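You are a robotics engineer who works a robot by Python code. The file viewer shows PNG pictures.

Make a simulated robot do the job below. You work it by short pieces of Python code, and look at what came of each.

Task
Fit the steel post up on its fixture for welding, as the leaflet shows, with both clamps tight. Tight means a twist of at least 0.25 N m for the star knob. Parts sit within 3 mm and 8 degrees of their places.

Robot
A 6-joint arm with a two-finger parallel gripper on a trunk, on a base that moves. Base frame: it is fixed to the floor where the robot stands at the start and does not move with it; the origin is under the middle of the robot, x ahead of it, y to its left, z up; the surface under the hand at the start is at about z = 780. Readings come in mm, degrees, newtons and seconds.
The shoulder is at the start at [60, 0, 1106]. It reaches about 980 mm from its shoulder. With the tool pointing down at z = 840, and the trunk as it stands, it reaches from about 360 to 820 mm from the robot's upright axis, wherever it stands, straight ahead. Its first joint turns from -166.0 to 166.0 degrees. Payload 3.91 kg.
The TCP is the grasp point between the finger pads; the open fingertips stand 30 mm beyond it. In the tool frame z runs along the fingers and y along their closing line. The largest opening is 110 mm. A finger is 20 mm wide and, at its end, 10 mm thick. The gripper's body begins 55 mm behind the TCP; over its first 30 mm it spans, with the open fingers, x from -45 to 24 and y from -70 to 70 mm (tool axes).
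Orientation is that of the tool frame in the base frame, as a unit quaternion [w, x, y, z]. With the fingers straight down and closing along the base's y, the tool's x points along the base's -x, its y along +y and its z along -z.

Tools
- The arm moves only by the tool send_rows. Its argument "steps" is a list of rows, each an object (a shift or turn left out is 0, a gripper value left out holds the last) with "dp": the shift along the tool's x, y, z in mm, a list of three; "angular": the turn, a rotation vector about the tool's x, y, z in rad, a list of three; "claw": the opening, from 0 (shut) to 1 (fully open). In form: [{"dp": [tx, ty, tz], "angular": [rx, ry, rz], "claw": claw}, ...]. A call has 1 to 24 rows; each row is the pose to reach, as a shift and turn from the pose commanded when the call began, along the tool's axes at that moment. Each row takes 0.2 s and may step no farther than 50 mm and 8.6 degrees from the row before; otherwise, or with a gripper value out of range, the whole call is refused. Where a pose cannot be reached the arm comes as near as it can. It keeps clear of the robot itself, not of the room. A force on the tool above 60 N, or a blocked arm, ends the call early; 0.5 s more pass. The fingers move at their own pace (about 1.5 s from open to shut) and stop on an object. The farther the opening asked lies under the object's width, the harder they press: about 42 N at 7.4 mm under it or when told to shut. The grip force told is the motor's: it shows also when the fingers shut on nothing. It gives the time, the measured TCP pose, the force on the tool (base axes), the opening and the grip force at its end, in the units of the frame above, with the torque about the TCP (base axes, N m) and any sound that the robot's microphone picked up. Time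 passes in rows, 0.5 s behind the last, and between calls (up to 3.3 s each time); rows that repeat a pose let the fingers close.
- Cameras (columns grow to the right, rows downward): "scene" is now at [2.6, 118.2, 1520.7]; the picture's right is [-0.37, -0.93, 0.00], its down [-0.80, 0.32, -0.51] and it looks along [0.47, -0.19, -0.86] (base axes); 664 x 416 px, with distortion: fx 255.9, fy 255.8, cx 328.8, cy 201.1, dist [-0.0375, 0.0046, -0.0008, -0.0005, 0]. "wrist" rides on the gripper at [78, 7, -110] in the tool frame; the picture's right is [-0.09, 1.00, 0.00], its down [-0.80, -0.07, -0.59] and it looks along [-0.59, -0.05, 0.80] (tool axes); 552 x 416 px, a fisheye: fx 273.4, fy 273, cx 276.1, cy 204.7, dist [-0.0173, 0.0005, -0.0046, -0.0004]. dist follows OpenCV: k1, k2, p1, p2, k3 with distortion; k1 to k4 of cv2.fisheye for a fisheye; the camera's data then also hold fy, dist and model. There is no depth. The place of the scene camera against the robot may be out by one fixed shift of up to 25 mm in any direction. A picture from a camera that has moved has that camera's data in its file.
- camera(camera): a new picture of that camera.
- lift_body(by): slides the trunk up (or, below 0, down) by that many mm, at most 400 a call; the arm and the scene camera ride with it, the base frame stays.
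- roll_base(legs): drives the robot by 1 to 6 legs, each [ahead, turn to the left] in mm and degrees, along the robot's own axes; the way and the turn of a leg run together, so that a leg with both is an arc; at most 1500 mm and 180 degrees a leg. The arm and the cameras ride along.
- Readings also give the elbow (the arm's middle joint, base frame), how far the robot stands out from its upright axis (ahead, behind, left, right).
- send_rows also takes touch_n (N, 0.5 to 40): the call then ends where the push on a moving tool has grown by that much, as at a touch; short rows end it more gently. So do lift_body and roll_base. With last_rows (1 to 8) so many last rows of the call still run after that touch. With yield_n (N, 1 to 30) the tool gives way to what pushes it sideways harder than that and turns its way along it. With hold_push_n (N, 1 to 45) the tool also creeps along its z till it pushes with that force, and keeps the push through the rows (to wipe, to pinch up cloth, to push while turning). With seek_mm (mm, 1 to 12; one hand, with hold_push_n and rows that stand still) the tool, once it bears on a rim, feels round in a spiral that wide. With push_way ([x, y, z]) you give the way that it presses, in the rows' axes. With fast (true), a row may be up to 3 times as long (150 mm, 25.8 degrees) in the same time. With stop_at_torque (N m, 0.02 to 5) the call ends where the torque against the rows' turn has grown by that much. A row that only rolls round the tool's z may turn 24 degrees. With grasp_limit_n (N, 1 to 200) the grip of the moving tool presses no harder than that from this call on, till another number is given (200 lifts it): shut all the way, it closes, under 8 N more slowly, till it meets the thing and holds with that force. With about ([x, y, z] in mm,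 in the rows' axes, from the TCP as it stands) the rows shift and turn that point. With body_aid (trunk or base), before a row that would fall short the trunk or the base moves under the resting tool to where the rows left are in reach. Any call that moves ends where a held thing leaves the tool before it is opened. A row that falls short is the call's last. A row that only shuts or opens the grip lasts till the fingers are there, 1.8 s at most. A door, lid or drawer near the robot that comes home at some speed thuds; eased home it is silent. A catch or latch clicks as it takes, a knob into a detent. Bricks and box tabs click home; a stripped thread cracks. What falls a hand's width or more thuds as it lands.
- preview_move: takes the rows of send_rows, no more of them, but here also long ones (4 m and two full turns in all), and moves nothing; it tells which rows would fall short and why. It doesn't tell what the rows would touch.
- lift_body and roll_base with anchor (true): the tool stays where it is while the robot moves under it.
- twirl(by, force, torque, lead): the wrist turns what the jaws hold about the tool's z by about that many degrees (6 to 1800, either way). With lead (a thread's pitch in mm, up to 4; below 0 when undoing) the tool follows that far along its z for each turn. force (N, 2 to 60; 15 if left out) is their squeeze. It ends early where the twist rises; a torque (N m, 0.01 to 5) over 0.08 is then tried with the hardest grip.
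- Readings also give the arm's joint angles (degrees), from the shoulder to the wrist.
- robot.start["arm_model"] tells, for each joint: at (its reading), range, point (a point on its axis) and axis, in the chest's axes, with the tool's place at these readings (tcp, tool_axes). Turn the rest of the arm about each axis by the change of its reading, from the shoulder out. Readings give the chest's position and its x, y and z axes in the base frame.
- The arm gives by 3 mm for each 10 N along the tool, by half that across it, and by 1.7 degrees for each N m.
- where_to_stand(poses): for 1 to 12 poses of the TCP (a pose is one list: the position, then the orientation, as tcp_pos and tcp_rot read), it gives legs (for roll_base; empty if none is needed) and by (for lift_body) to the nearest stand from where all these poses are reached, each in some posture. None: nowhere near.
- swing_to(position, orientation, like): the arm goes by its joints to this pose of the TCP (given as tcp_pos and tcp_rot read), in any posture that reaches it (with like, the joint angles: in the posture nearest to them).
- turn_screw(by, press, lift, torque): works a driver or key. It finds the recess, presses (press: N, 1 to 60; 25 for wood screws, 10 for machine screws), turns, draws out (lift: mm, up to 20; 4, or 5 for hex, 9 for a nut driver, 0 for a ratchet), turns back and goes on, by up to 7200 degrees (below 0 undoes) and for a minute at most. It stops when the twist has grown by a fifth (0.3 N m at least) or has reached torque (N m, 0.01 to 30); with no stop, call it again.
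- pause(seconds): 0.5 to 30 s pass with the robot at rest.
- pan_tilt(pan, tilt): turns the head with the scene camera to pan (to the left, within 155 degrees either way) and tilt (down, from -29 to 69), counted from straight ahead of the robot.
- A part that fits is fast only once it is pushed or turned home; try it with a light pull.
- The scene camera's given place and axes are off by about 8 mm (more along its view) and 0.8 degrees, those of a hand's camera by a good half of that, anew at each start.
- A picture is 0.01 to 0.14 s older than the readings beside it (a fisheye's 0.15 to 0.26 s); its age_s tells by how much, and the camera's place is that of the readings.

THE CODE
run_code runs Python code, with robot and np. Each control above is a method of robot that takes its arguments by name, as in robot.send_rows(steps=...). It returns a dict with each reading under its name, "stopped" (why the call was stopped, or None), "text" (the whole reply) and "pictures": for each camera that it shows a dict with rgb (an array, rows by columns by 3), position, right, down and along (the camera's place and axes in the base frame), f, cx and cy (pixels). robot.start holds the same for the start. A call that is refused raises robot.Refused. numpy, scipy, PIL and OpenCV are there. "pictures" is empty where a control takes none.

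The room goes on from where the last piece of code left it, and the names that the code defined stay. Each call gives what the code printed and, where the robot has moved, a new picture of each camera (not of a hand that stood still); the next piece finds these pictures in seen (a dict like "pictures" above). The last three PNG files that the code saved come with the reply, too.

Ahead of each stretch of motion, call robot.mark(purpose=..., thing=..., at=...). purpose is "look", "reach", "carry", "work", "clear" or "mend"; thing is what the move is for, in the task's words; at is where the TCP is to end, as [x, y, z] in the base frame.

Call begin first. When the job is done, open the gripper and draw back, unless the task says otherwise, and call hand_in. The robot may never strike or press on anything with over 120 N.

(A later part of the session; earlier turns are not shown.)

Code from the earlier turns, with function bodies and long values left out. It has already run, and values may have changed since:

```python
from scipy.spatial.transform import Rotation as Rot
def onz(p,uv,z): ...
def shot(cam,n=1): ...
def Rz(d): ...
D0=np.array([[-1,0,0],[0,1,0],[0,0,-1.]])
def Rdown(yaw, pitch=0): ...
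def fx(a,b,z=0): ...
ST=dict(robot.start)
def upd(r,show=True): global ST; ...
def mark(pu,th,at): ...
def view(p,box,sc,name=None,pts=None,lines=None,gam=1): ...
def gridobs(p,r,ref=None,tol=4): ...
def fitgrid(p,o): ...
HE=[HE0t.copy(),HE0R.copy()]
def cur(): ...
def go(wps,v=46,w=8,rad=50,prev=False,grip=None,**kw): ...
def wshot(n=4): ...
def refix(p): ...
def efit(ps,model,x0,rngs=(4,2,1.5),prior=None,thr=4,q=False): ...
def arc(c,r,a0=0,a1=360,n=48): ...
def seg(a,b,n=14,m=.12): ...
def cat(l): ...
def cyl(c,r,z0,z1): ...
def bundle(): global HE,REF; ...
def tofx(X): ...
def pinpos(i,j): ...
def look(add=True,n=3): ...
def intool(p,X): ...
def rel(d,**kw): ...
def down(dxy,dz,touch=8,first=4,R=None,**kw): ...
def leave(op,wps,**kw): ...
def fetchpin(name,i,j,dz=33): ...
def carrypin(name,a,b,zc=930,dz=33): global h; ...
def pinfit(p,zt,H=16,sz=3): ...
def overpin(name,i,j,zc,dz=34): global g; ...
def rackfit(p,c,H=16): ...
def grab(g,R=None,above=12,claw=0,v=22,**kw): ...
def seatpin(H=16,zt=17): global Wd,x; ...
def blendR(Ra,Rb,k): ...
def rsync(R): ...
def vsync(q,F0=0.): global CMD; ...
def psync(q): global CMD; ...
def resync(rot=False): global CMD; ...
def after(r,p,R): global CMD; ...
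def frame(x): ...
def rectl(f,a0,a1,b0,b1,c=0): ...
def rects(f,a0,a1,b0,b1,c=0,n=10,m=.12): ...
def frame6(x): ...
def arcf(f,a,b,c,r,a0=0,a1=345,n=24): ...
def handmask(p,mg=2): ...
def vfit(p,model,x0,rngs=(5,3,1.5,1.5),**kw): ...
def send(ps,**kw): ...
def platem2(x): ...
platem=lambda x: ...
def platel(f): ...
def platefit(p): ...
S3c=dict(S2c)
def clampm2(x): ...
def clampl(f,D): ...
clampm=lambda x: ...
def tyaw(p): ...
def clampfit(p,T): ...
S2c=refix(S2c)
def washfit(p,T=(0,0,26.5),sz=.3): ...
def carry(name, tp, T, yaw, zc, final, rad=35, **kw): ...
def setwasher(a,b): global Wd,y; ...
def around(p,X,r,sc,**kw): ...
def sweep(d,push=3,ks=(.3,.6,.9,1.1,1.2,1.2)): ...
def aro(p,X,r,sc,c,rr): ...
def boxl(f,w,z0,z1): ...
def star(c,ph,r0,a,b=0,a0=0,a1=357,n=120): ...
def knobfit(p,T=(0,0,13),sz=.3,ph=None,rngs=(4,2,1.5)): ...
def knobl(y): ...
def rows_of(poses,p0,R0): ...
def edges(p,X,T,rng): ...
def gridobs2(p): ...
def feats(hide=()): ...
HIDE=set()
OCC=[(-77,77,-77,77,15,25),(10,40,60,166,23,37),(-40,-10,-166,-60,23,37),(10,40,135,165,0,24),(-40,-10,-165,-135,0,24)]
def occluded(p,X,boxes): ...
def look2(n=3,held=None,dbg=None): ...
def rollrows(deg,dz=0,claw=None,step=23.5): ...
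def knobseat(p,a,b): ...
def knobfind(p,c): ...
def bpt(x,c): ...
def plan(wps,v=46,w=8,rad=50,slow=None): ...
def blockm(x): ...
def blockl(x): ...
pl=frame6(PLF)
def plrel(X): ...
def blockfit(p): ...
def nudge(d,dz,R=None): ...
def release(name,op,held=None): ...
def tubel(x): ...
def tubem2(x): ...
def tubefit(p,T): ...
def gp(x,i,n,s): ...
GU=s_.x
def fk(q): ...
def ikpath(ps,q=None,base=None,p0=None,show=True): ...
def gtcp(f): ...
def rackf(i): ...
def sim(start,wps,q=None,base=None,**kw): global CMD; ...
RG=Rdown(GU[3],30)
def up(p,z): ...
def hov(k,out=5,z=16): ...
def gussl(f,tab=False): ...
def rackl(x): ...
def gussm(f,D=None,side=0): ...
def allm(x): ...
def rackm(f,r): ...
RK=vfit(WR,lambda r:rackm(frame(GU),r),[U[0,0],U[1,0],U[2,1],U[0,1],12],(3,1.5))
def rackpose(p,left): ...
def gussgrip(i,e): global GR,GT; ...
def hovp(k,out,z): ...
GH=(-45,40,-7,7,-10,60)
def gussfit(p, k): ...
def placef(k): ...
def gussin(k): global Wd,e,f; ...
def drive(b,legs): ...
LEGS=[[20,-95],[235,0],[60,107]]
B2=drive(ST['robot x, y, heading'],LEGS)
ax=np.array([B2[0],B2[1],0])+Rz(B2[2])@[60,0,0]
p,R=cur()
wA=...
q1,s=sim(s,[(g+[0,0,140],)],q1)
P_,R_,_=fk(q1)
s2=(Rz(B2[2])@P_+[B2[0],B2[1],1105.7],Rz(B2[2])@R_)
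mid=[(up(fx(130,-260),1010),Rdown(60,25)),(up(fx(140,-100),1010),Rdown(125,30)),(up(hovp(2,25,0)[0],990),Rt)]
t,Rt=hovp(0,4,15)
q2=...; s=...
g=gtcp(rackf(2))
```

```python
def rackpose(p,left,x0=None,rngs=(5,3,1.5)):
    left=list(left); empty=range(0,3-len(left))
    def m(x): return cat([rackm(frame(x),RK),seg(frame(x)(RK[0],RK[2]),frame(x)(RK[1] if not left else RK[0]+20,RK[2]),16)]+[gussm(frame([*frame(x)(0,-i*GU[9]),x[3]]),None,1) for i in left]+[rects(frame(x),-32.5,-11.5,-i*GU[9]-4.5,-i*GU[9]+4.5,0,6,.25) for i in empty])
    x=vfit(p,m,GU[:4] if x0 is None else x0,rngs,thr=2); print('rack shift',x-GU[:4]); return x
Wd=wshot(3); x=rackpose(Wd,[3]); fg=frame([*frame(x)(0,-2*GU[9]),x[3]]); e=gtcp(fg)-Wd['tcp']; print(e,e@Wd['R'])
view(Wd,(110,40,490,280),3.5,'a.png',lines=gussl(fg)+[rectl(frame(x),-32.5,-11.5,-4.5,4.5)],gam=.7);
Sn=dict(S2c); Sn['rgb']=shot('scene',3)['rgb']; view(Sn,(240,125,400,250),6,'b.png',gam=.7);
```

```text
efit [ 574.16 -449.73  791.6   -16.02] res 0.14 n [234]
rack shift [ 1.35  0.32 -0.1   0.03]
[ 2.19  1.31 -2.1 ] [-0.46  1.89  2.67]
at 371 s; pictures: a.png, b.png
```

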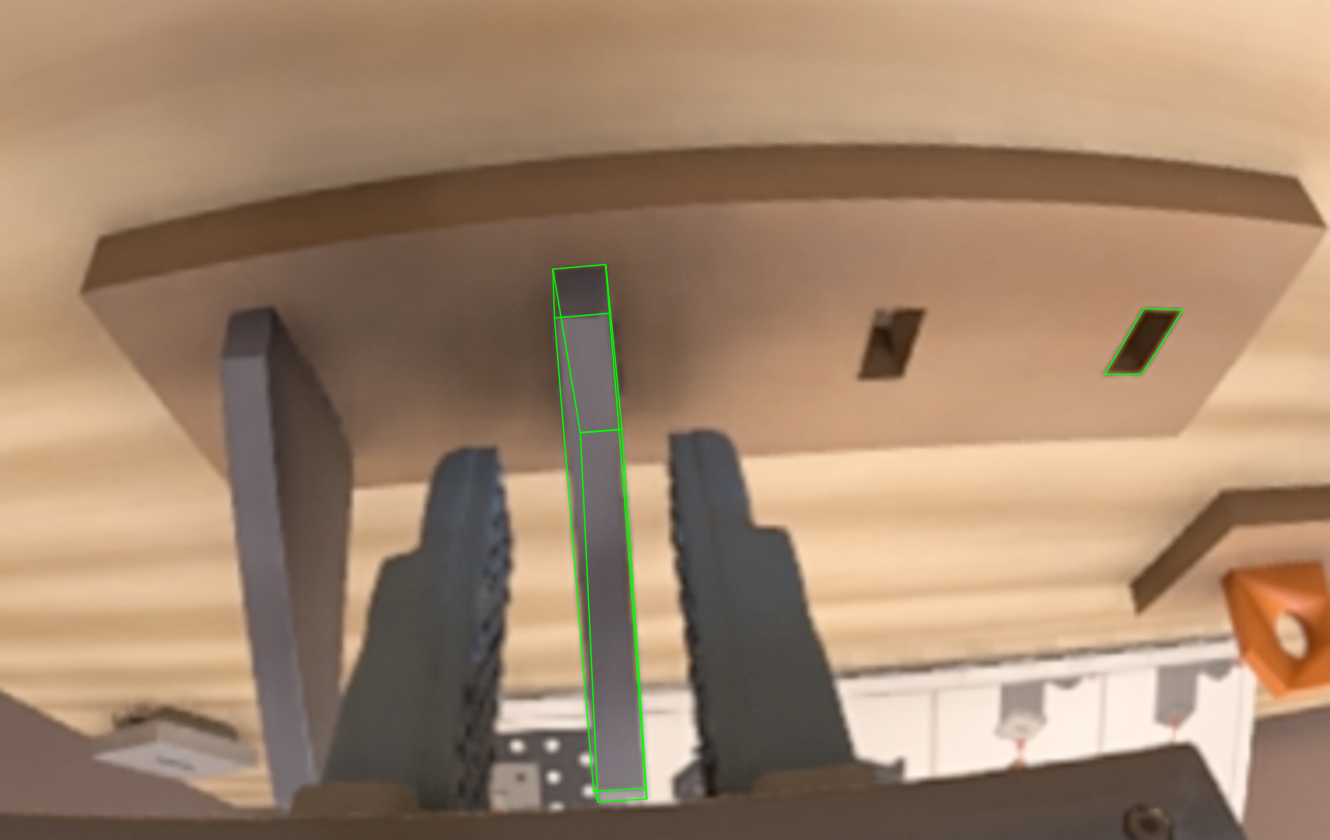

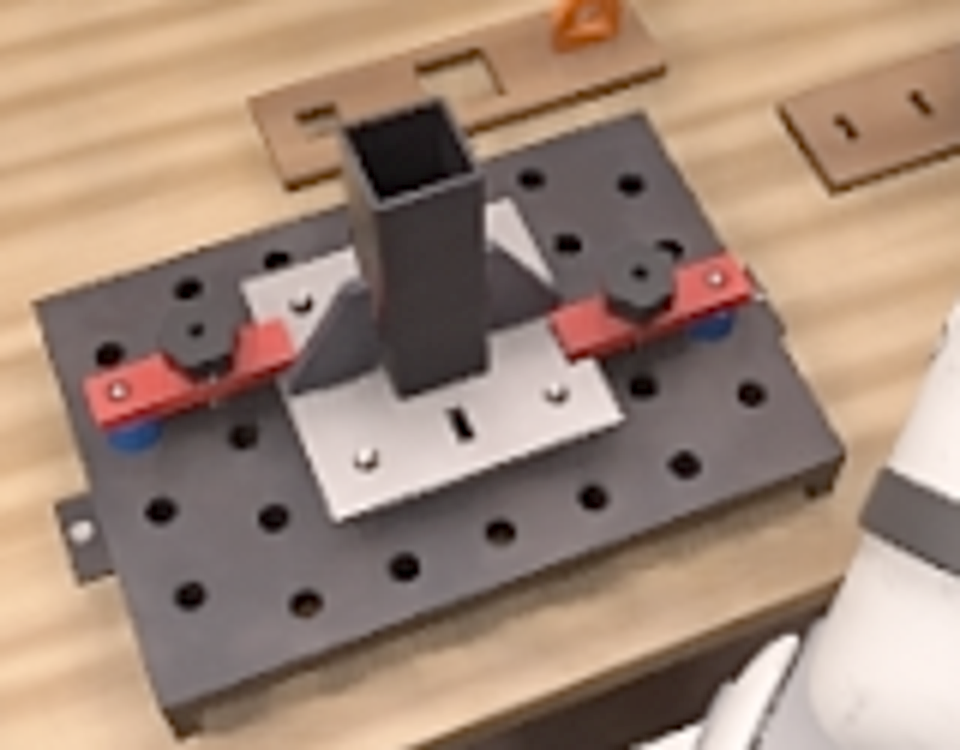

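```python
Wg=gussgrip(2,e); p,R=cur(); mark('carry','gusset 3',hovp(2,0,0)[0])
go([(p+[0,0,90],),(up(fx(80,-330),1000),Rdown(10,28))],rad=45)
r=upd(robot.roll_base(legs=LEGS)); resync(True); print(r['text']); print(tofx(r['tcp_pos']))
```

```text
t 371.8 pos [515.2, -541.0, 839.6] ypr [-16.39 -30.    -0.13] F [-0.7, 1.1, -0.2] M [-0.01, -0.02, 0.03] w 7.4 g 42.3 stop None
    ["joints allow a turn about the tool's z of: [290.0, -50.0]"]
    meas-cmd [0.74 0.36 0.5 ] [-0.05  0.02 -0.26]
efit [ 574.81 -449.    791.67  -16.1 ] res 0.13 n [247]
rack shift [ 2.    1.05 -0.03 -0.06]
efit [ 545.92 -550.05  -16.32    0.27] res 0.15 n [29]
own shift [ 0.11 -0.62]
GT [-3.74  0.21 57.52] tcp in gusset [-32.03   0.18  47.93]
t 374.0 pos [534.1, -467.0, 999.9] ypr [ 10.21 -27.86  -0.17] F [0.7, 0.3, -1.5] M [-0.02, 0.06, 0.01] w 7.3 g 41.8 stop None
    ["joints allow a turn about the tool's z of: [270.0, -70.0]"]
    meas-cmd [ 0.1   0.65 -0.1 ] [-0.17  0.11  0.13]
t 385.2 pos [558.4, -691.6, 1001.5] ypr [ 21.24 -27.91   0.07] F [-0.3, -1.0, -0.9] M [-0.01, 0.06, -0.01] w 7.3 g 41.7 stop None
time_s: 385.2
tcp_pos: [558.4, -691.6, 1001.5]
tcp_rot: [0.237, -0.179, 0.954, 0.045]
force: [-0.3, -1.0, -0.9]
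moment: [-0.01, 0.06, -0.01]
width: 7.3
grasp_force: 41.7
joint angles: [45.0, 31.1, 0.0, 106.4, 42.3, 41.4, -104.0]
elbow: [291.5, -510.3, 1430.7]
trunk travel left (down, up): [-531.0, 79.0]
robot x, y, heading: [79.9, -319.6, -5.9]
stands out: [538.0, 260.0, 263.0, 418.0]
chest position: [81.5, -320.6, 1106.2]
chest axes: [[0.9952, -0.0984, -0.0007], [0.0984, 0.9952, 0.0001], [0.0007, -0.0002, 1.0]]
head pan, tilt: [-21.9, 59.6]
[ 165.64 -538.36  177.35]
at 385 s; pictures: scene, wrist
```

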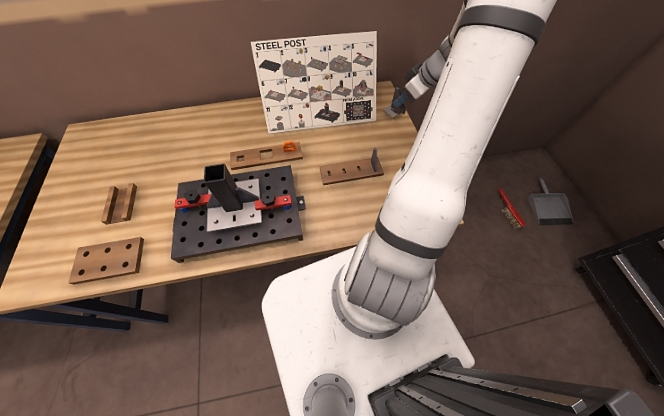

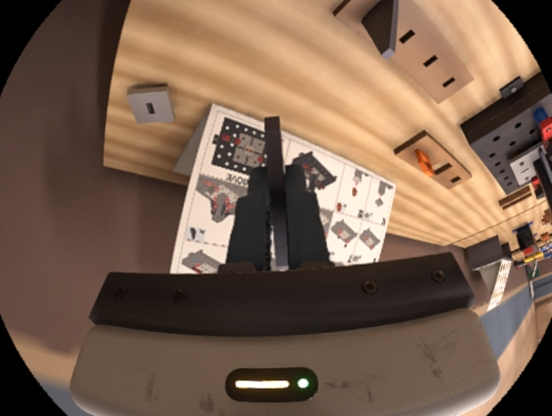

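```python
S5=shot('scene',3); S5['fit']=fitgrid(S5,gridobs(S5,4,np.array([553,-129,856,-16])))
W5=wshot(4); q=look2(held=GH)
view(W5,(300,0,552,210),5,'a.png',lines=gussl(rackf(3))+[rectl(fx,-125,125,-180,180)],gam=.7)
t,Rt=hovp(2,4,15)
mid=[(up(fx(135,-260),1005),Rdown(85,28)),(up(fx(135,-100),1000),Rdown(135,30)),(up(hovp(2,25,0)[0],985),Rt)]
ikpath(plan(mid+[(t,Rt)],rad=40,w=12)); go(mid+[(t,Rt)],prev=True)
```

```text
10 [ 552.7  -127.43  855.85  -15.88   -0.59    0.13] 0.28 3.18
look2 n 276 res 0.25 d [-0.95 -1.13 -0.38 -0.02 -0.11 -0.02] fx [ 165.04 -539.71  176.97] ypr [ 21.2  -28.02  -0.08]
n 19 end [ -21.   47.   93.   16.   67. -159.] min [ -21.   28.   89.   15.   41. -159.] max [  45.   47.  112.   42.   76. -104.] step [6. 3. 5. 3. 4. 6.] err 0.0
25 every row is in reach
at 385 s; pictures: scene, wrist, a.png
```

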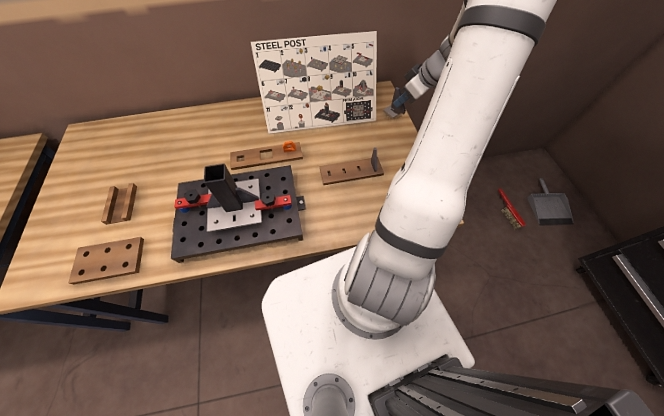

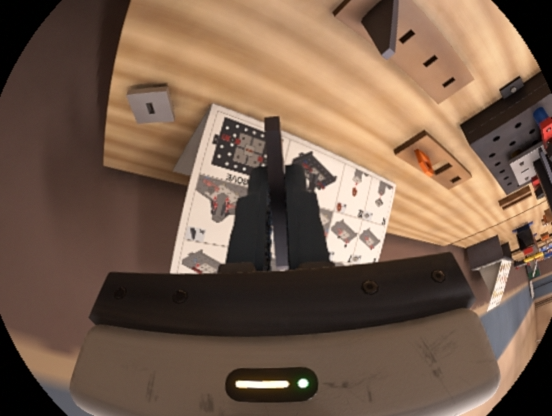

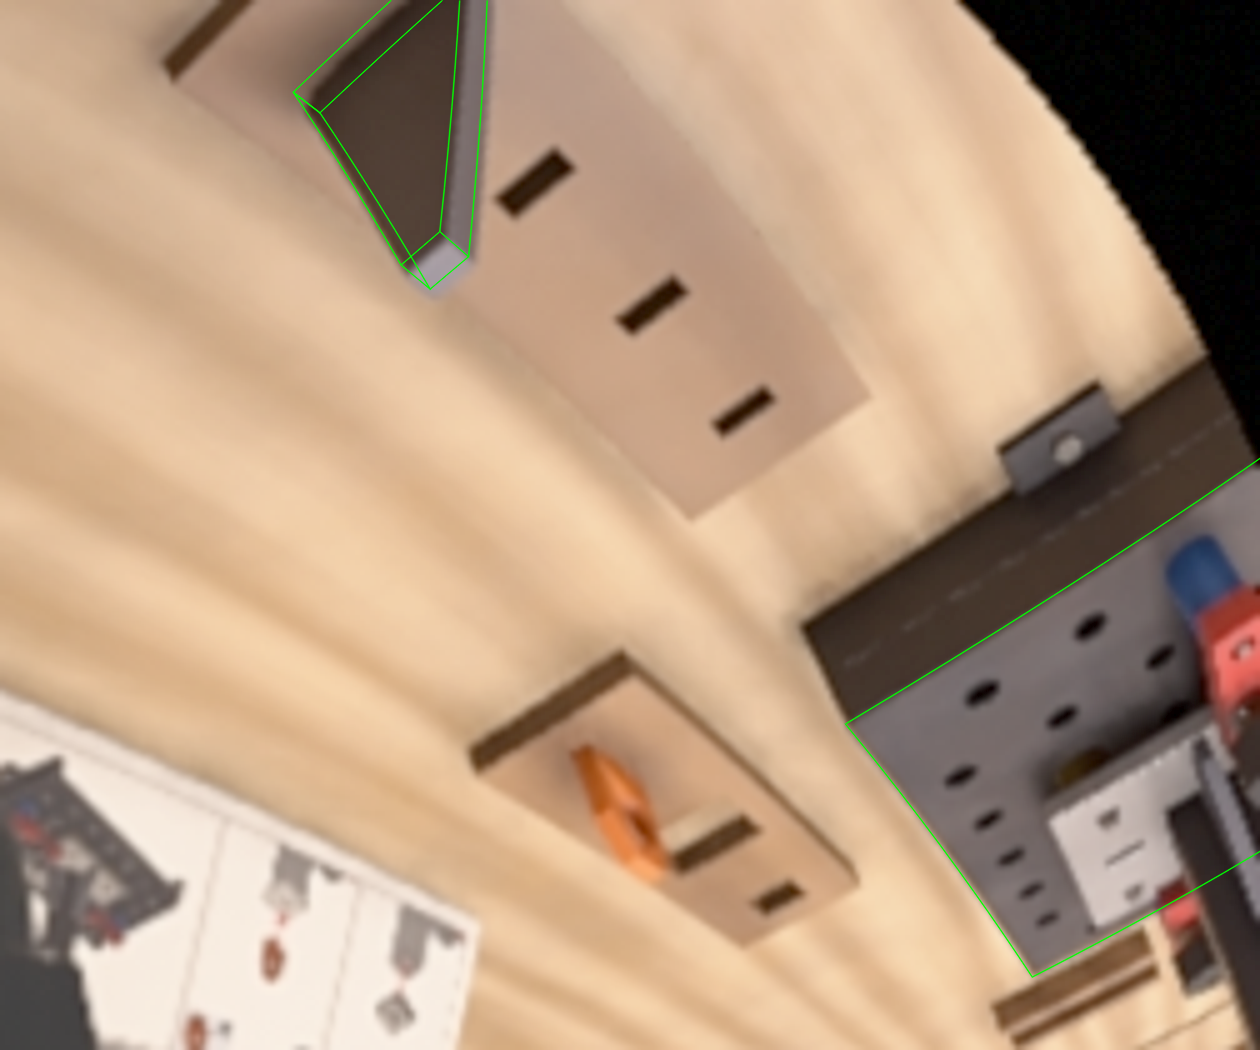

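```python
psync(q); go(mid+[(t,Rt)],rad=40,w=12,fast=True)
```

```text
t 389.1 pos [609.9, -143.6, 909.6] ypr [163.3  -30.11   0.09] F [-1.1, -0.4, -1.2] M [0.01, -0.04, 0.01] w 7.3 g 42.4 stop None
    ["joints allow a turn about the tool's z of: [330.0, -10.0]"]
    meas-cmd [ 2.18  2.61 -1.5 ] [-0.04  0.13 -0.24]
at 389 s; pictures: scene, wrist
```

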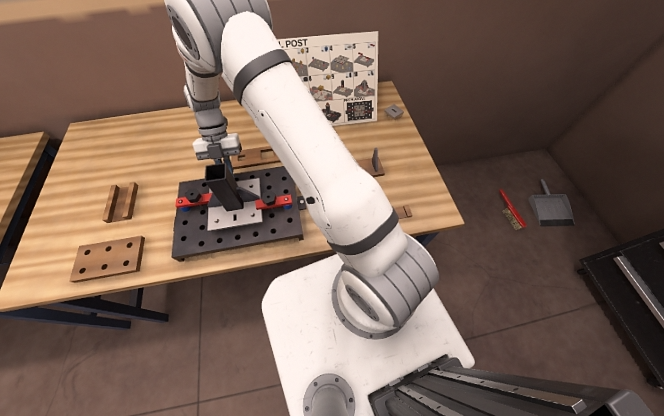

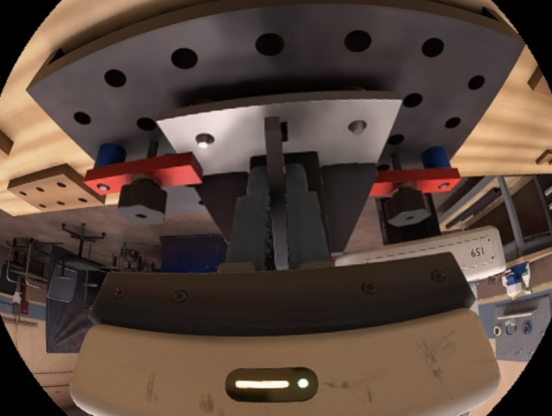

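```python
Wc=look2(held=GH); f,e=gussfit(Wc,2)
view(Wc,(100,10,460,280),3.5,'a.png',lines=gussl(f)+platel(pl),gam=.8);
```

```text
look2 n 294 res 0.13 d [ 0.91 -0.13 -0.67  0.06  0.11 -0.02] fx [63.82  2.5  84.78] ypr [163.34 -30.31   0.  ]
slip [0.06 0.18 0.5 ] tab error (in,side,up) [-5.93 -3.21 12.9 ] angles [ 0.7  -0.27  0.15]
at 389 s; pictures: a.png
```

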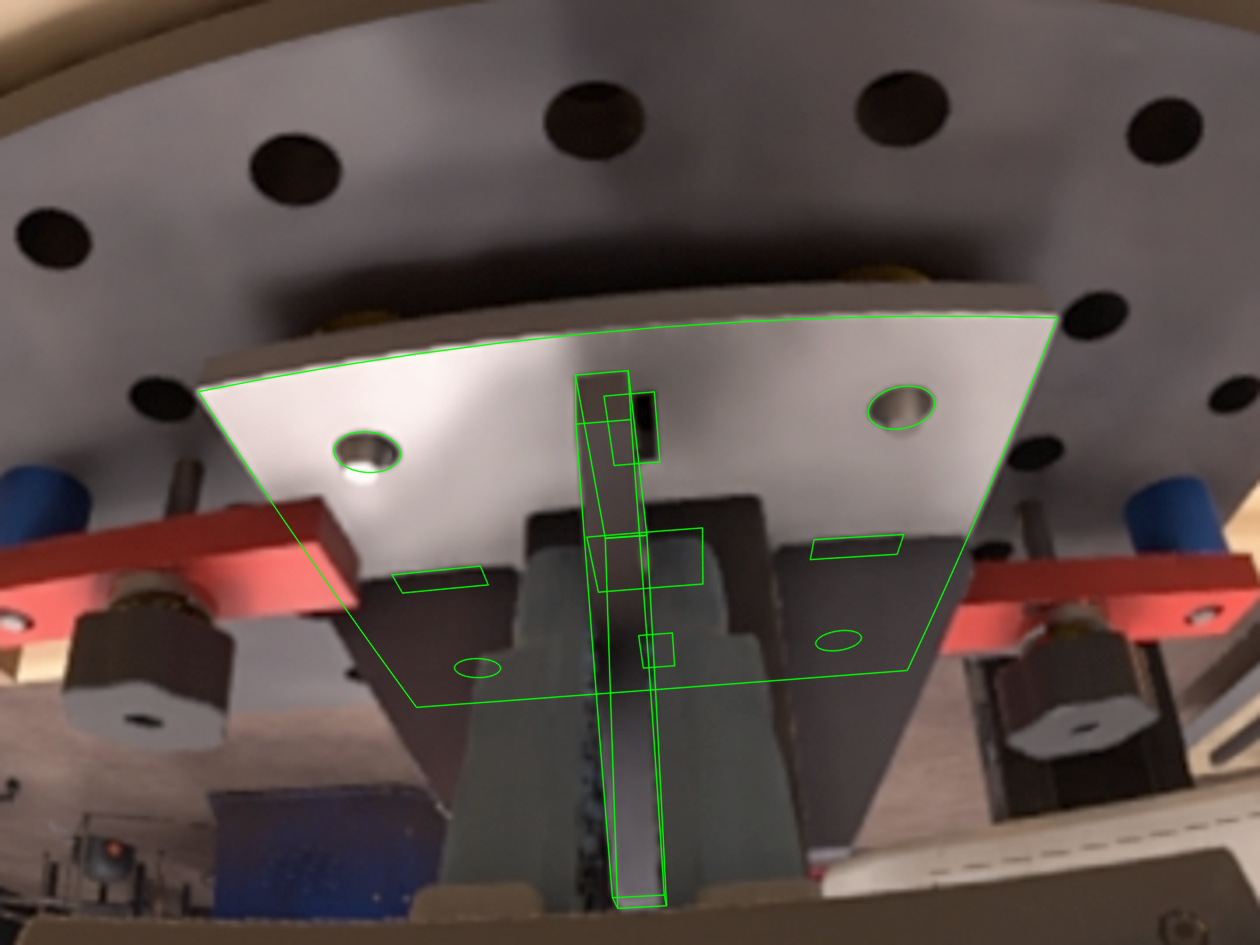

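```python
def gussin(k,gain=.72):
    global Wd,f,e
    yw=placef(k)[1]; psync(Wc); nudge(-(Rz(yw)@e)*gain,e[2]-11.5)
    Wd=look2(held=GH); f,e=gussfit(Wd,k); assert np.abs(e[:2]).max()<2.5
    psync(Wd); down(-(Rz(yw)@e)*.7,e[2]+2,touch=5,first=.4)
    Wd=look2(held=GH); f,e=gussfit(Wd,k)
gussin(2)
```

```text
t 389.9 pos [605.2, -144.9, 907.6] ypr [163.33 -30.13  -0.04] F [0.0, -0.6, -1.5] M [0.0, -0.05, -0.01] w 7.3 g 42.1 stop None
    ["joints allow a turn about the tool's z of: [330.0, -10.0]"]
    meas-cmd [-0.86 -0.16  0.07] [ 0.08  0.08 -0.21]
look2 n 288 res 0.13 d [ 0.49  0.24 -0.04  0.05  0.09  0.02] fx [59.15  0.19 83.41] ypr [163.33 -30.24   0.  ]
slip [0.13 0.28 0.55] tab error (in,side,up) [-1.26 -0.77 11.52] angles [ 0.75 -0.21  0.14]
t 391.0 pos [603.5, -144.6, 895.8] ypr [163.29 -30.22   0.1 ] F [-0.6, 0.3, -1.0] M [-0.03, -0.06, 0.0] w 7.3 g 42.4 stop None
    ["joints allow a turn about the tool's z of: [330.0, -10.0]"]
    meas-cmd [-1.19  0.33  1.76] [-0.03  0.19 -0.13]
look2 n 284 res 0.12 d [ 0.15 -0.8   1.17  0.04  0.11  0.03] fx [57.4  -1.08 72.82] ypr [163.31 -30.32   0.05]
slip [0.12 0.17 0.51] tab error (in,side,up) [0.55 0.44 0.94] angles [ 0.75 -0.29  0.14]
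at 391 s; pictures: scene, wrist
```

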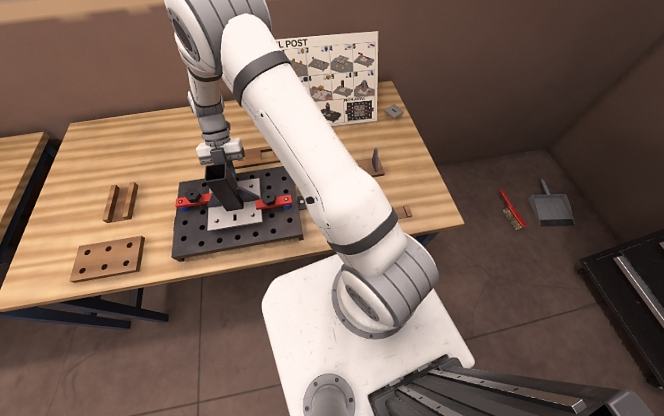

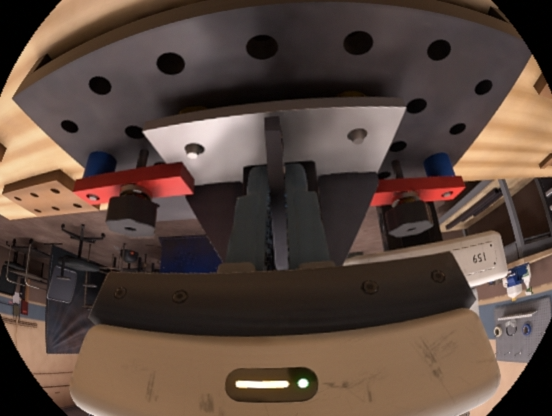

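```python
psync(Wd); p,R=cur(); send([(p-[0,0,1.5],R,None)]*2); Wd=look2(held=GH); f,e=gussfit(Wd,2); assert e[2]<.7
q=release('gusset 3',22,GH); HIDE.add(0); OCC.append((25,74,-5,5,24.5,70))
p,R=cur(); g=gtcp(rackf(3))
w1=[(p+Rz(placef(2)[1])@[-25,0,75],None,22),(up(fx(135,-100),1000),Rdown(130,30),26),(up(fx(130,-230),1005),Rdown(85,28),26)]
q1,s=sim(None,w1,rad=40,w=12)
print('plus branch'); qa,sa=sim(s,[(up(g,950),RG),(g,RG)],q1,rad=40,w=12)
qb=ikpath([(up(g,950),RG,None)],np.array([38,28,135,-50,-20,20.]))[-1]
def jline(qa,qb,n=8):
    b=ST['robot x, y, heading']
    for k in range(n+1):
        P_,R_,_=fk(qa+(qb-qa)*k/n); X=Rz(b[2])@P_+[b[0],b[1],1106]; R_=Rz(b[2])@R_; print(tofx(X).round(),'cam',tofx(X+R_@HE[0]).round())
jline(q1,qb)
q2,s=sim((up(g,950),RG),[(g,RG)],qb)
t,Rt=hovp(0,4,15)
w3=[(g+[0,0,70],),(up(fx(75,-400),985),),(up(fx(55,-260),1000),),(up(fx(-10,-150),1000),),(up(fx(-85,-50),990),Rt),(up(hovp(0,20,0)[0],965),Rt),(t,Rt)]
q2,s=sim(s,w3,q2,rad=40,w=12)
```

```text
t 391.4 pos [603.3, -145.1, 895.8] ypr [163.48 -29.99  -0.1 ] F [-0.2, 1.4, 3.3] M [0.04, -0.09, 0.0] w 7.3 g 42.1 stop None
    ["joints allow a turn about the tool's z of: [330.0, -10.0]"]
    meas-cmd [-0.35  0.3   0.33] [ 0.08 -0.13 -0.01]
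look2 n 284 res 0.13 d [ 0.44 -0.48 -0.26  0.02  0.23 -0.06] fx [57.54 -1.24 71.39] ypr [163.38 -30.22  -0.04]
slip [0.15 0.15 0.48] tab error (in,side,up) [ 0.34  0.5  -0.51] angles [ 0.64 -0.18  0.16]
t 393.1 pos [603.6, -144.9, 895.7] ypr [163.29 -30.22   0.1 ] F [-0.5, 0.9, 0.0] M [0.01, -0.01, -0.01] w 22.6 g 0.1 stop None
    ['mean force: [-0.01, -0.21, -0.58]', "joints allow a turn about the tool's z of: [330.0, -10.0]"]
    meas-cmd [-0.05  0.5   0.23] [-0.02  0.14 -0.09]
look2 n 285 res 0.13 d [ 0.44 -0.66 -0.31  0.03  0.11 -0.05] fx [57.82 -1.13 71.24] ypr [163.31 -30.32   0.05]
n 13 end [  13.   28.  112.   35.   53. -128.] min [ -20.   28.   89.   15.   53. -159.] max [  13.   49.  112.   35.   74. -128.] step [5. 3. 5. 3. 5. 5.] err 0.0
plus branch
n 16 end [  37.   41.  135.  151.   27. -176.] min [  13.   22.  112.   35.   14. -176.] max [  37.   41.  137.  151.   53. -121.] step [ 4.  6.  4. 23.  5. 16.] err 0.0
n 1 end [ 37.  23. 137. -62. -14.  38.] min [ 37.  23. 135. -62. -20.  20.] max [ 38.  28. 137. -50. -14.  38.] step [ 1.  5.  2. 12.  6. 18.] err 0.0
[ 130. -230.  181.] cam [ 147. -349.  235.]
[ 122. -291.  156.] cam [ 113. -397.  235.]
[ 116. -348.  140.] cam [  80. -432.  236.]
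[ 111. -396.  132.] cam [  52. -456.  233.]
[ 109. -434.  128.] cam [  28. -471.  225.]
[ 106. -459.  127.] cam [   8. -479.  212.]
[ 103. -471.  127.] cam [  -9. -479.  198.]
[  95. -471.  126.] cam [ -23. -470.  184.]
[  82. -459.  126.] cam [ -40. -453.  176.]
n 8 end [ 37.  41. 135. -29. -27.   4.] min [ 37.  23. 135. -62. -27.   4.] max [ 37.  41. 137. -29. -14.  38.] step [ 0.  6.  1. 12.  4. 12.] err 0.0
n 19 end [-50.  29. 138.  86. -26. -28.] min [-51.   7. 135. -55. -27. -55.] max [ 37.  41. 149. 104.  -5.  40.] step [10.  8.  4. 44.  5. 37.] err 0.0
at 393 s; pictures: scene, wrist
```

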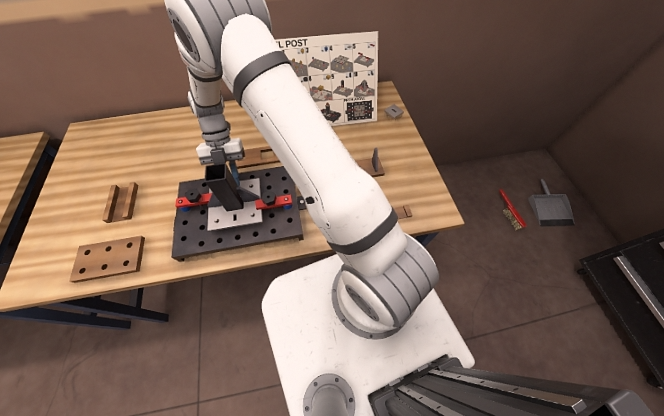

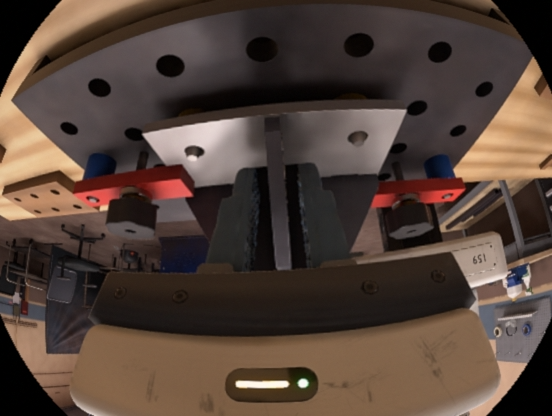

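```python
g=gtcp(rackf(3)); print(g)
def simz(dz,start,wps,q=None,**kw):
    z0=ST['chest position'][2]; ST['chest position'][2]=z0+dz
    try: return sim(start,wps,q,**kw)
    finally: ST['chest position'][2]=z0
q1,s1=sim(None,w1+[(up(g,1005),RG,26)],rad=40,w=12)
for dz in(-100,-120):
    print(dz)
    s=(up(g,1005+dz),RG)
    q2,s2=simz(dz,s,[(g,RG,26)],q1)
    t,Rt=hovp(0,4,15)
    q3,s3=simz(dz,s2,[(up(g,900),RG),(fx(-75,-330,975),RG),(fx(-95,-70,985),Rt),(fx(-85,0,975),Rt),(t,Rt)],q2,rad=40)
print(tofx(t),tofx(g))
S=shot('scene',1); view(S,(0,0,664,416),2,'s.png')
```

```text
[ 500.15 -592.32  837.7 ]
n 22 end [  37.   14.  136.   79.   13. -101.] min [ -20.   14.   89.   15.   13. -159.] max [  37.   49.  136.   79.   74. -101.] step [5. 3. 5. 6. 5. 5.] err 0.0
-100
n 6 end [  37.   25.  137.  124.   15. -148.] min [  37.   14.  136.   79.   13. -148.] max [  37.   25.  137.  124.   15. -101.] step [ 0.  4.  1. 19.  1. 19.] err 0.0
n 52 end [-50.  13. 136. -62.  30. 115.] min [ -53.  -19.  -22.  -62.   13. -148.] max [ 37.  25. 137. 124. 152. 115.] step [16. 23. 45. 33. 24. 34.] err 288.8
-120
n 6 end [  37.   21.  137.  113.   14. -137.] min [  37.   14.  136.   79.   13. -137.] max [  37.   21.  137.  113.   14. -101.] step [ 0.  2.  1. 13.  0. 14.] err 0.0
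n 52 end [ -50.  126. -113.  -45.  142.   19.] min [ -53.  -19. -113.  -66.   13. -137.] max [ 37. 126. 137. 113. 151.  54.] step [16. 24. 53. 32. 26. 33.] err 291.1
[-62.46  -0.52  86.95] [  82.11 -459.17   13.55]
at 393 s; pictures: s.png
```

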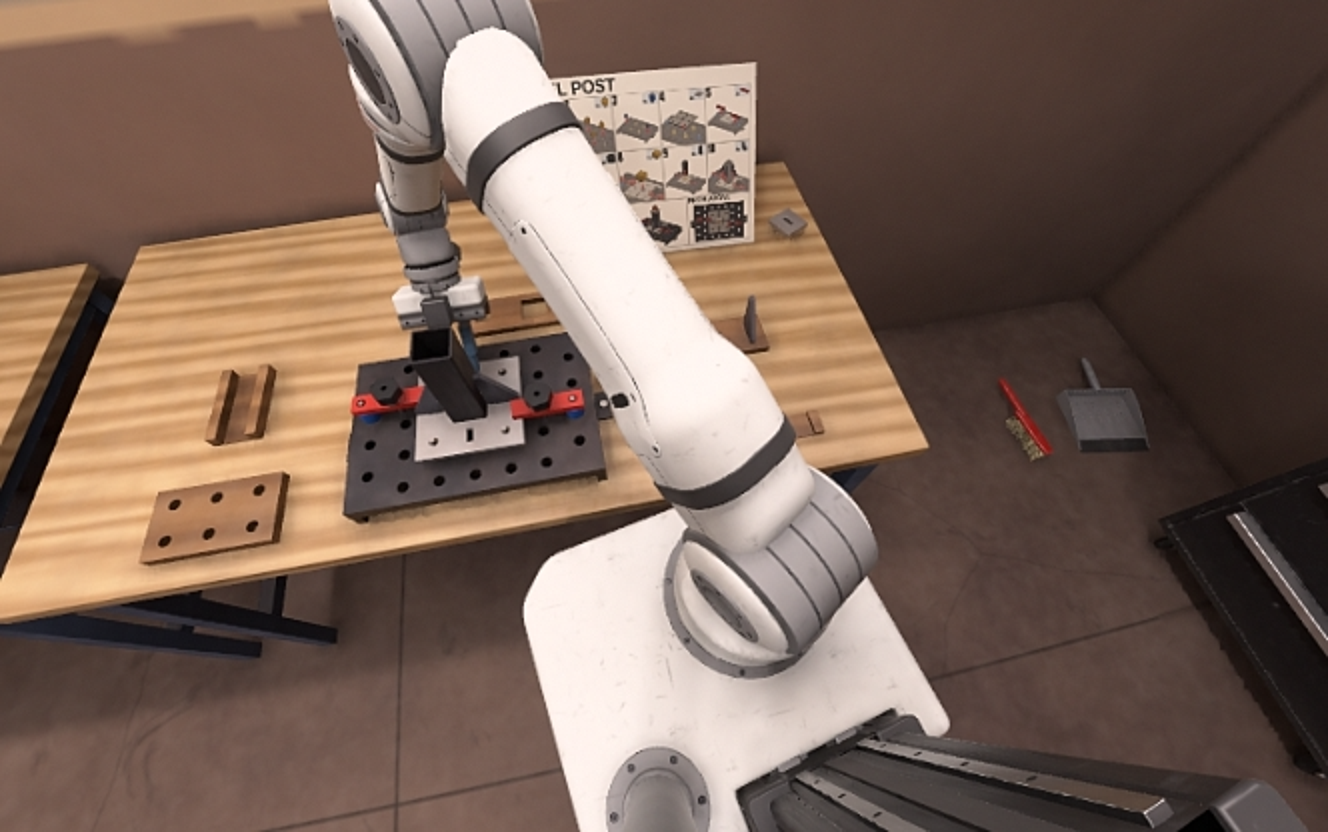

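```python
for PG in(24,22,20):
    print('PG',PG)
    R4=Rdown(GU[3],PG); g4=rackf(3)(-31,0,45)
    wa=w1[:2]+[(w1[2][0],Rdown(94,20),26),(up(g4,950),R4,26),(g4,R4,26)]
    q2,s2=sim(None,wa,rad=40,w=12)
    f0,yw=placef(0); t=f0(-31-4,0,45+15); Rt=Rdown(yw,PG)
    wb=[(up(g4,900),R4),(fx(55,-310,975),Rdown(yw,10)),(fx(-20,-140,990),Rdown(yw,10)),(fx(-85,-45,985),Rdown(yw,16)),(f0(-50,0,110),Rt),(t,Rt)]
    q3,s3=sim(s2,wb,q2,rad=40)
print([Rot.from_matrix(w[1]@D0.T).as_euler('ZYX',degrees=True) for w in w1[1:]])
```

```text
PG 24
n 24 end [  35.   40.  133.  146.   18. -170.] min [ -20.   22.   89.   15.   10. -170.] max [  35.   49.  134.  146.   74. -102.] step [ 5.  6.  5. 30.  6. 29.] err 0.0
n 52 end [-47.  28. 136. -83.  20. 138.] min [ -49.  -10.   -9.  -83.    9. -170.] max [ 35.  40. 137. 146. 152. 138.] step [ 9. 28. 58. 44. 29. 46.] err 220.8
PG 22
n 24 end [  35.   40.  132.  143.   15. -167.] min [ -20.   22.   89.   15.    9. -167.] max [ 35.  49. 133. 143.  74. -89.] step [ 5.  6.  5. 31.  6. 30.] err 0.0
n 52 end [-46.  28. 135. -77.  19. 132.] min [ -48.  -10.  -20.  -77.    9. -167.] max [ 35.  40. 136. 143. 160. 132.] step [ 9. 23. 50. 47. 26. 48.] err 217.5
PG 20
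n 24 end [  34.   40.  131.  138.   12. -162.] min [ -20.   22.   89.   15.    8. -162.] max [ 34.  49. 132. 138.  74. -74.] step [ 5.  5.  5. 35.  6. 36.] err 0.0
n 52 end [ -45.  143. -112.  -24.  135.   37.] min [ -47.   -7. -113.  -64.    8. -162.] max [ 34. 143. 132. 138. 163.  47.] step [ 9. 25. 50. 42. 23. 44.] err 221.7
[array([130., -30.,  -0.]), array([ 85., -28.,   0.])]
at 393 s; pictures: none, as the robot has not moved
```

```python
print(fx(0,0,0))
FX=lambda a,b,z:up(fx(a,b,0),z)
for PG in(24,22,20):
    print('PG',PG)
    R4=Rdown(GU[3],PG); g4=rackf(3)(-31,0,45)
    wa=w1[:2]+[(w1[2][0],Rdown(85,22),26),(up(g4,950),Rdown(GU[3],PG),26),(g4,R4,26)]
    q2,s2=sim(None,wa,rad=40,w=12)
    f0,yw=placef(0); t=f0(-31-4,0,45+15); Rt=Rdown(yw,PG)
    wb=[(up(g4,900),R4),(FX(55,-310,975),Rdown(yw,8)),(FX(-20,-140,990),Rdown(yw,8)),(FX(-85,-45,985),Rdown(yw,16)),(f0(-50,0,110),Rt),(t,Rt)]
    q3,s3=sim(s2,wb,q2,rad=40)
    if PG==22:
        print(ikpath(plan(wa,rad=40,w=12)).round())
```

```text
[ 548.81 -128.41  824.15]
PG 24
n 24 end [  35.   40.  133.  146.   18. -170.] min [ -20.   21.   89.   15.   10. -170.] max [  35.   49.  134.  146.   74. -102.] step [ 5.  6.  5. 30.  5. 29.] err 0.0
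n 19 end [-47.  28. 136. -83.  20. 138.] min [ -48.   10.  133.  -83.    6. -170.] max [ 35.  40. 141. 146.  23. 138.] step [ 9.  7.  2. 56.  7. 61.] err 0.0
PG 22
n 24 end [  35.   40.  132.  143.   15. -167.] min [ -20.   21.   89.   15.    9. -167.] max [ 35.  49. 133. 143.  74. -89.] step [ 5.  5.  5. 31.  5. 31.] err 0.0
n 19 end [-46.  28. 135. -77.  19. 132.] min [ -48.   10.  132.  -77.    6. -167.] max [ 35.  40. 141. 143.  23. 132.] step [ 9.  7.  2. 62.  7. 68.] err 0.0
n 24 end [  35.   40.  132.  143.   15. -167.] min [ -20.   21.   89.   15.    9. -167.] max [ 35.  49. 133. 143.  74. -89.] step [ 5.  5.  5. 31.  5. 31.] err 0.0
[[ -20.   49.   94.   17.   65. -159.]
 [ -20.   47.   92.   16.   68. -158.]
 [ -19.   44.   89.   15.   74. -158.]
 [ -15.   42.   90.   18.   74. -153.]
 [  -9.   40.   92.   21.   72. -148.]
 [  -4.   38.   95.   24.   69. -144.]
 [   0.   34.  100.   25.   64. -138.]
 [   4.   31.  105.   27.   59. -132.]
 [   8.   28.  110.   28.   54. -127.]
 [  12.   26.  114.   30.   48. -121.]
 [  15.   24.  117.   33.   43. -116.]
 [  18.   23.  121.   37.   39. -112.]
 [  22.   22.  124.   40.   34. -108.]
 [  25.   22.  127.   44.   29. -104.]
 [  28.   21.  129.   49.   24. -100.]
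 [  30.   21.  131.   53.   20.  -96.]
 [  32.   22.  132.   58.   15.  -92.]
 [  33.   23.  133.   66.   10.  -89.]
 [  35.   28.  133.   97.    9. -120.]
 [  35.   33.  133.  125.   11. -148.]
 [  35.   37.  132.  135.   13. -159.]
 [  35.   38.  132.  139.   14. -163.]
 [  35.   40.  132.  142.   15. -165.]
 [  35.   40.  132.  143.   15. -167.]
 [  35.   40.  132.  143.   15. -167.]]
PG 20
n 24 end [  34.   40.  131.  138.   12. -162.] min [ -20.   22.   89.   15.    8. -162.] max [ 34.  49. 132. 138.  74. -74.] step [ 5.  5.  5. 35.  5. 35.] err 0.0
n 19 end [-45.  28. 135. -71.  17. 124.] min [ -47.   10.  131.  -71.    7. -162.] max [ 34.  40. 141. 138.  23. 124.] step [ 9.  7.  3. 59.  6. 64.] err 0.0
at 393 s; pictures: none, as the robot has not moved
```

```python
PG=20
RG=Rdown(GU[3],PG)
def gtcp(f): return f(-33,0,43)
def hovp(k,out,z):
    f,yw=placef(k); R=Rdown(yw,PG); return f(-out,0,z)-R@GT,R
g=gtcp(rackf(3))
wa=w1[:2]+[(w1[2][0],Rdown(85,22),26),(up(g,935),RG,26)]
q1,s1=sim(None,wa,rad=40,w=12); q2,s2=sim(s1,[(g,RG,26)],q1,v=30)
mark('reach','gusset 4',g)
go(wa,rad=40,w=12,fast=True); print(ST['joint angles'])
Wd=wshot(3); x=rackpose(Wd,[]); print(gtcp(frame([*frame(x)(0,-3*GU[9]),x[3]]))-Wd['tcp'])
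```

```text
n 22 end [ 35.  25. 132.  60.   9. -83.] min [ -20.   23.   89.   15.    9. -159.] max [ 35.  49. 132.  60.  74. -83.] step [5. 3. 5. 4. 6. 6.] err 0.0
n 8 end [  35.   40.  131.  139.   12. -163.] min [  35.   25.  131.   60.    8. -163.] max [ 35.  40. 132. 139.  12. -83.] step [ 0.  4.  0. 27.  1. 27.] err 0.0
t 397.5 pos [497.7, -591.6, 933.0] ypr [-15.88 -20.01  -0.  ] F [0.4, 0.5, -0.7] M [-0.03, 0.03, 0.01] w 25.5 g 0.1 stop None
    ["joints allow a turn about the tool's z of: [260.0, -90.0]"]
    meas-cmd [-0.05  0.03 -2.  ] [-0.   -0.01  0.17]
[35.1, 24.9, 0.0, 132.5, 63.1, 9.3, -86.0]
efit [ 573.05 -451.33  790.01  -16.43] res 0.11 n [185]
rack shift [ 0.24 -1.27 -1.69 -0.38]
[ -0.65  -0.8  -99.99]
at 398 s; pictures: scene, wrist
```

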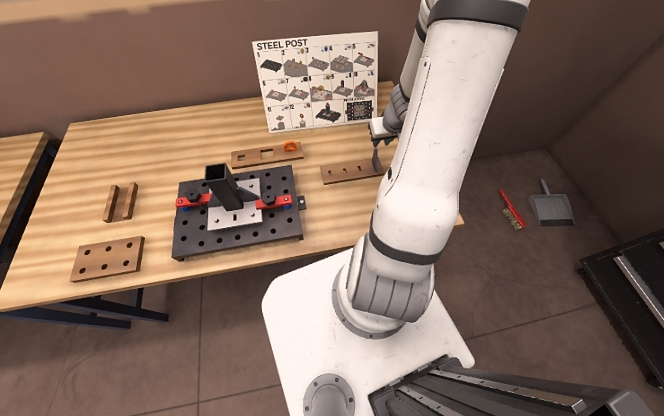

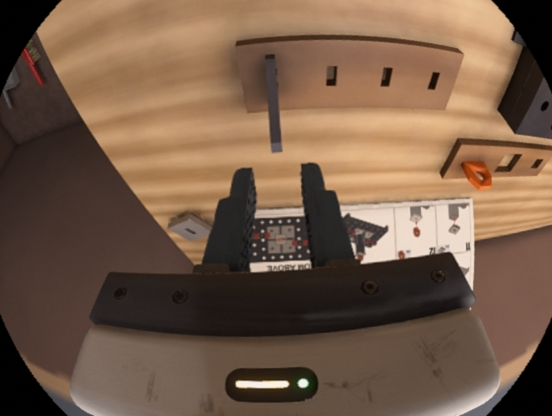

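```python
W6=wshot(3); S6=shot('scene',3)
go([(g,RG,26)],v=30); print(ST['joint angles'])
Wd=wshot(3); x=rackpose(Wd,[]); e=gtcp(frame([*frame(x)(0,-3*GU[9]),x[3]]))-Wd['tcp']; print(e, e@Wd['R'])
```

```text
t 399.3 pos [497.0, -592.5, 834.9] ypr [-15.88 -20.01  -0.  ] F [0.2, -0.1, 0.3] M [0.02, 0.0, 0.02] w 25.5 g 0.1 stop None
    ["joints allow a turn about the tool's z of: [340.0, -10.0]"]
    meas-cmd [-0.75 -0.87  0.2 ] [-0.   -0.01  0.17]
[35.1, 40.3, 0.0, 131.0, 139.5, 12.7, -163.5]
efit [ 572.45 -449.04  791.96  -16.16] res 0.12 n [180]
rack shift [-0.36  1.02  0.26 -0.11]
[0.12 2.03 0.06] [ 0.39  1.99 -0.21]
at 399 s; pictures: scene, wrist
```

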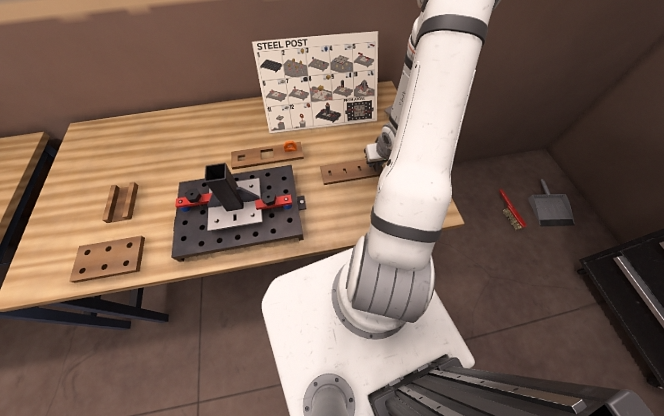

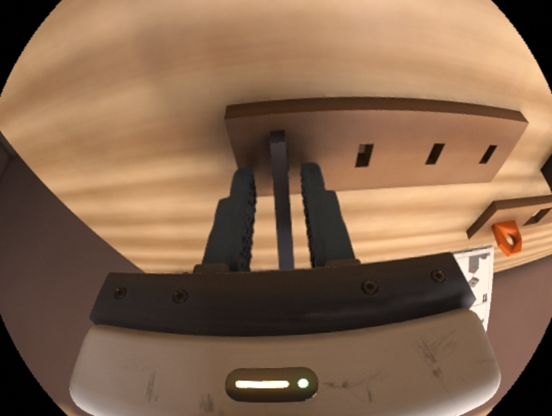

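```python
W7=wshot(3)
psync(Wd); WG4=gussgrip(3,e)
t,Rt=hovp(0,4,15); f0,yw=placef(0); p,R=cur()
wb=[(up(p,900),R),(FX(75,-420,955),Rdown(yw,14)),(FX(50,-300,980),Rdown(yw,8)),(FX(-20,-140,990),Rdown(yw,8)),(FX(-85,-45,985),Rdown(yw,16)),(f0(-52,0,110),Rt),(t,Rt)]
ps=plan(wb,v=36,rad=40); Q=ikpath(ps)
for (p_,R_,c),q in zip(ps,Q[1:]): print(tofx(p_).round(),'foot',tofx(p_+R_@GT).round(),'body',tofx(p_+R_@[-45,70,-55]).round(),q.round())
```

```text
t 400.2 pos [499.1, -592.2, 833.9] ypr [-15.88 -20.12   0.02] F [0.9, 0.8, -0.2] M [0.0, -0.02, 0.0] w 7.7 g 41.5 stop None
    ["joints allow a turn about the tool's z of: [340.0, -10.0]"]
    meas-cmd [ 1.66 -1.23 -1.  ] [-0.02 -0.12  0.13]
efit [ 573.87 -450.04  791.91  -16.19] res 0.13 n [186]
rack shift [ 1.07  0.01  0.21 -0.15]
efit [ 530.12 -601.24  -16.11   -0.14] res 0.13 n [26]
own shift [-0.02 -0.61]
GT [-15.84  -0.22  50.55] tcp in gusset [-32.31   0.03  41.99]
n 23 end [-45.  28. 135. -72.  17. 126.] min [ -47.   10.  131.  -72.    8. -164.] max [ 35.  40. 141. 140.  23. 126.] step [ 7.  5.  3. 51.  4. 54.] err 0.0
[  80. -459.   30.] foot [ 113. -459.  -12.] body [ 104. -389.   97.] [  35.   37.  131.  130.   11. -154.]
[  80. -457.   64.] foot [ 112. -457.   22.] body [ 103. -387.  131.] [  34.   32.  132.  107.    8. -130.]
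[  78. -444.   96.] foot [ 109. -445.   53.] body [ 104. -374.  162.] [ 32.  27. 132.  56.   8. -76.]
[  75. -422.  122.] foot [ 103. -422.   77.] body [ 105. -352.  186.] [ 29.  22. 132.  22.  12. -39.]
[  69. -391.  136.] foot [  95. -392.   91.] body [ 101. -321.  200.] [ 24.  19. 133.  11.  16. -23.]
[  62. -358.  144.] foot [  87. -359.   97.] body [  96. -288.  206.] [ 19.  17. 134.   5.  18. -13.]
[  55. -325.  150.] foot [  79. -326.  103.] body [  91. -255.  212.] [ 14.  16. 135.   1.  20.  -5.]
[  45. -292.  155.] foot [  68. -293.  108.] body [  83. -223.  216.] [  9.  15. 135.  -1.  22.   3.]
[  33. -260.  158.] foot [  55. -261.  110.] body [  70. -191.  219.] [  3.  13. 137.  -3.  22.  10.]
[  19. -229.  160.] foot [  42. -229.  112.] body [  56. -159.  221.] [ -2.  12. 138.  -5.  22.  17.]
[   5. -197.  162.] foot [  28. -198.  114.] body [  42. -128.  223.] [ -8.  11. 139.  -7.  22.  25.]
[  -9. -166.  164.] foot [  14. -166.  116.] body [ 28. -96. 225.] [-14.  11. 139.  -9.  23.  32.]
[ -25. -135.  165.] foot [  -2. -136.  117.] body [ 12. -65. 226.] [-20.  11. 139. -11.  23.  41.]
[ -43. -106.  164.] foot [ -18. -106.  117.] body [ -9. -36. 227.] [-27.  10. 140. -18.  22.  54.]
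[-63. -78. 163.] foot [-36. -78. 117.] body [-31.  -8. 226.] [-34.  11. 141. -26.  21.  69.]
[-79. -47. 158.] foot [-49. -48. 114.] body [-50.  22. 223.] [-41.  12. 140. -37.  21.  86.]
[-81. -17. 143.] foot [-50. -17. 101.] body [-55.  53. 210.] [-46.  17. 138. -46.  21.  99.]
[-74.  -1. 119.] foot [-42.  -2.  77.] body [-50.  69. 186.] [-47.  22. 136. -57.  20. 111.]
[-69.  -0. 101.] foot [-37.  -1.  59.] body [-45.  70. 168.] [-46.  25. 135. -64.  19. 118.]
[-66.  -0.  91.] foot [-33.  -1.  49.] body [-42.  70. 158.] [-46.  27. 135. -68.  18. 122.]
[-64.  -0.  85.] foot [-32.  -0.  43.] body [-40.  70. 152.] [-46.  28. 135. -71.  18. 124.]
[-63.  -0.  81.] foot [-30.  -0.  39.] body [-39.  70. 148.] [-45.  28. 135. -72.  17. 126.]
[-63.  -0.  81.] foot [-30.  -0.  39.] body [-39.  70. 148.] [-45.  28. 135. -72.  17. 126.]
at 400 s; pictures: scene, wrist
```

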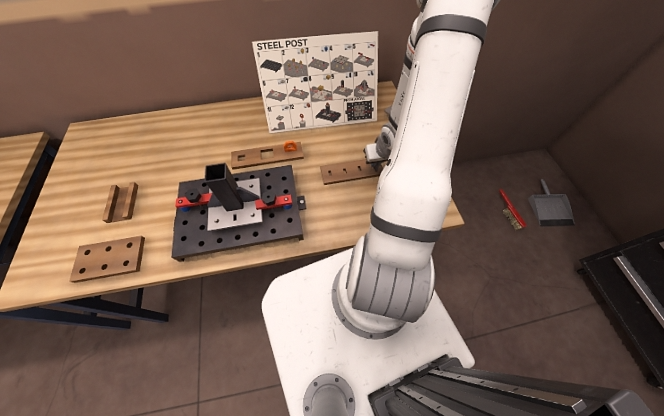

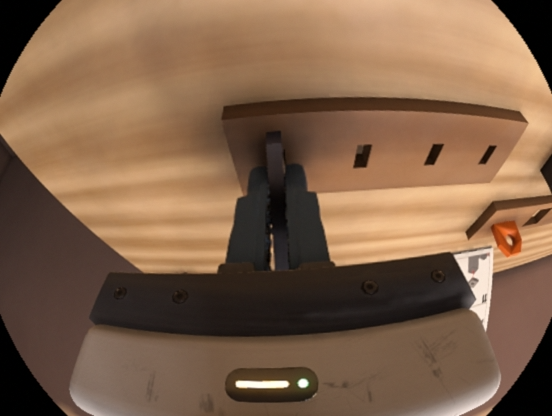

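```python
wb=[(up(p,900),R),(FX(75,-420,955),Rdown(yw,14)),(FX(50,-300,980),Rdown(yw,8)),(FX(-22,-145,992),Rdown(yw,8)),(FX(-94,-52,988),Rdown(yw,16)),(f0(-56,0,110),Rt),(t,Rt)]
ps=plan(wb,v=36,rad=40); Q=ikpath(ps); assert Q[:,2].max()<144 and len(ps)<=24
mark('carry','gusset 4',t); go(wb,v=36,rad=40); print(ST['joint angles'])
```

```text
n 23 end [-45.  28. 135. -72.  17. 126.] min [ -47.    9.  131.  -72.    8. -164.] max [ 35.  40. 142. 140.  23. 126.] step [ 7.  5.  3. 52.  4. 55.] err 0.0
t 405.6 pos [488.8, -109.5, 904.7] ypr [-16.34 -20.13  -0.02] F [0.2, 0.0, -1.4] M [0.02, 0.0, -0.02] w 7.7 g 42.0 stop None
    ["joints allow a turn about the tool's z of: [40.0, -300.0]"]
    meas-cmd [ 0.19  1.6  -0.54] [-0.05 -0.12  0.07]
[-45.4, 28.2, 0.0, 135.0, -72.8, 17.4, 126.6]
at 406 s; pictures: scene, wrist
```

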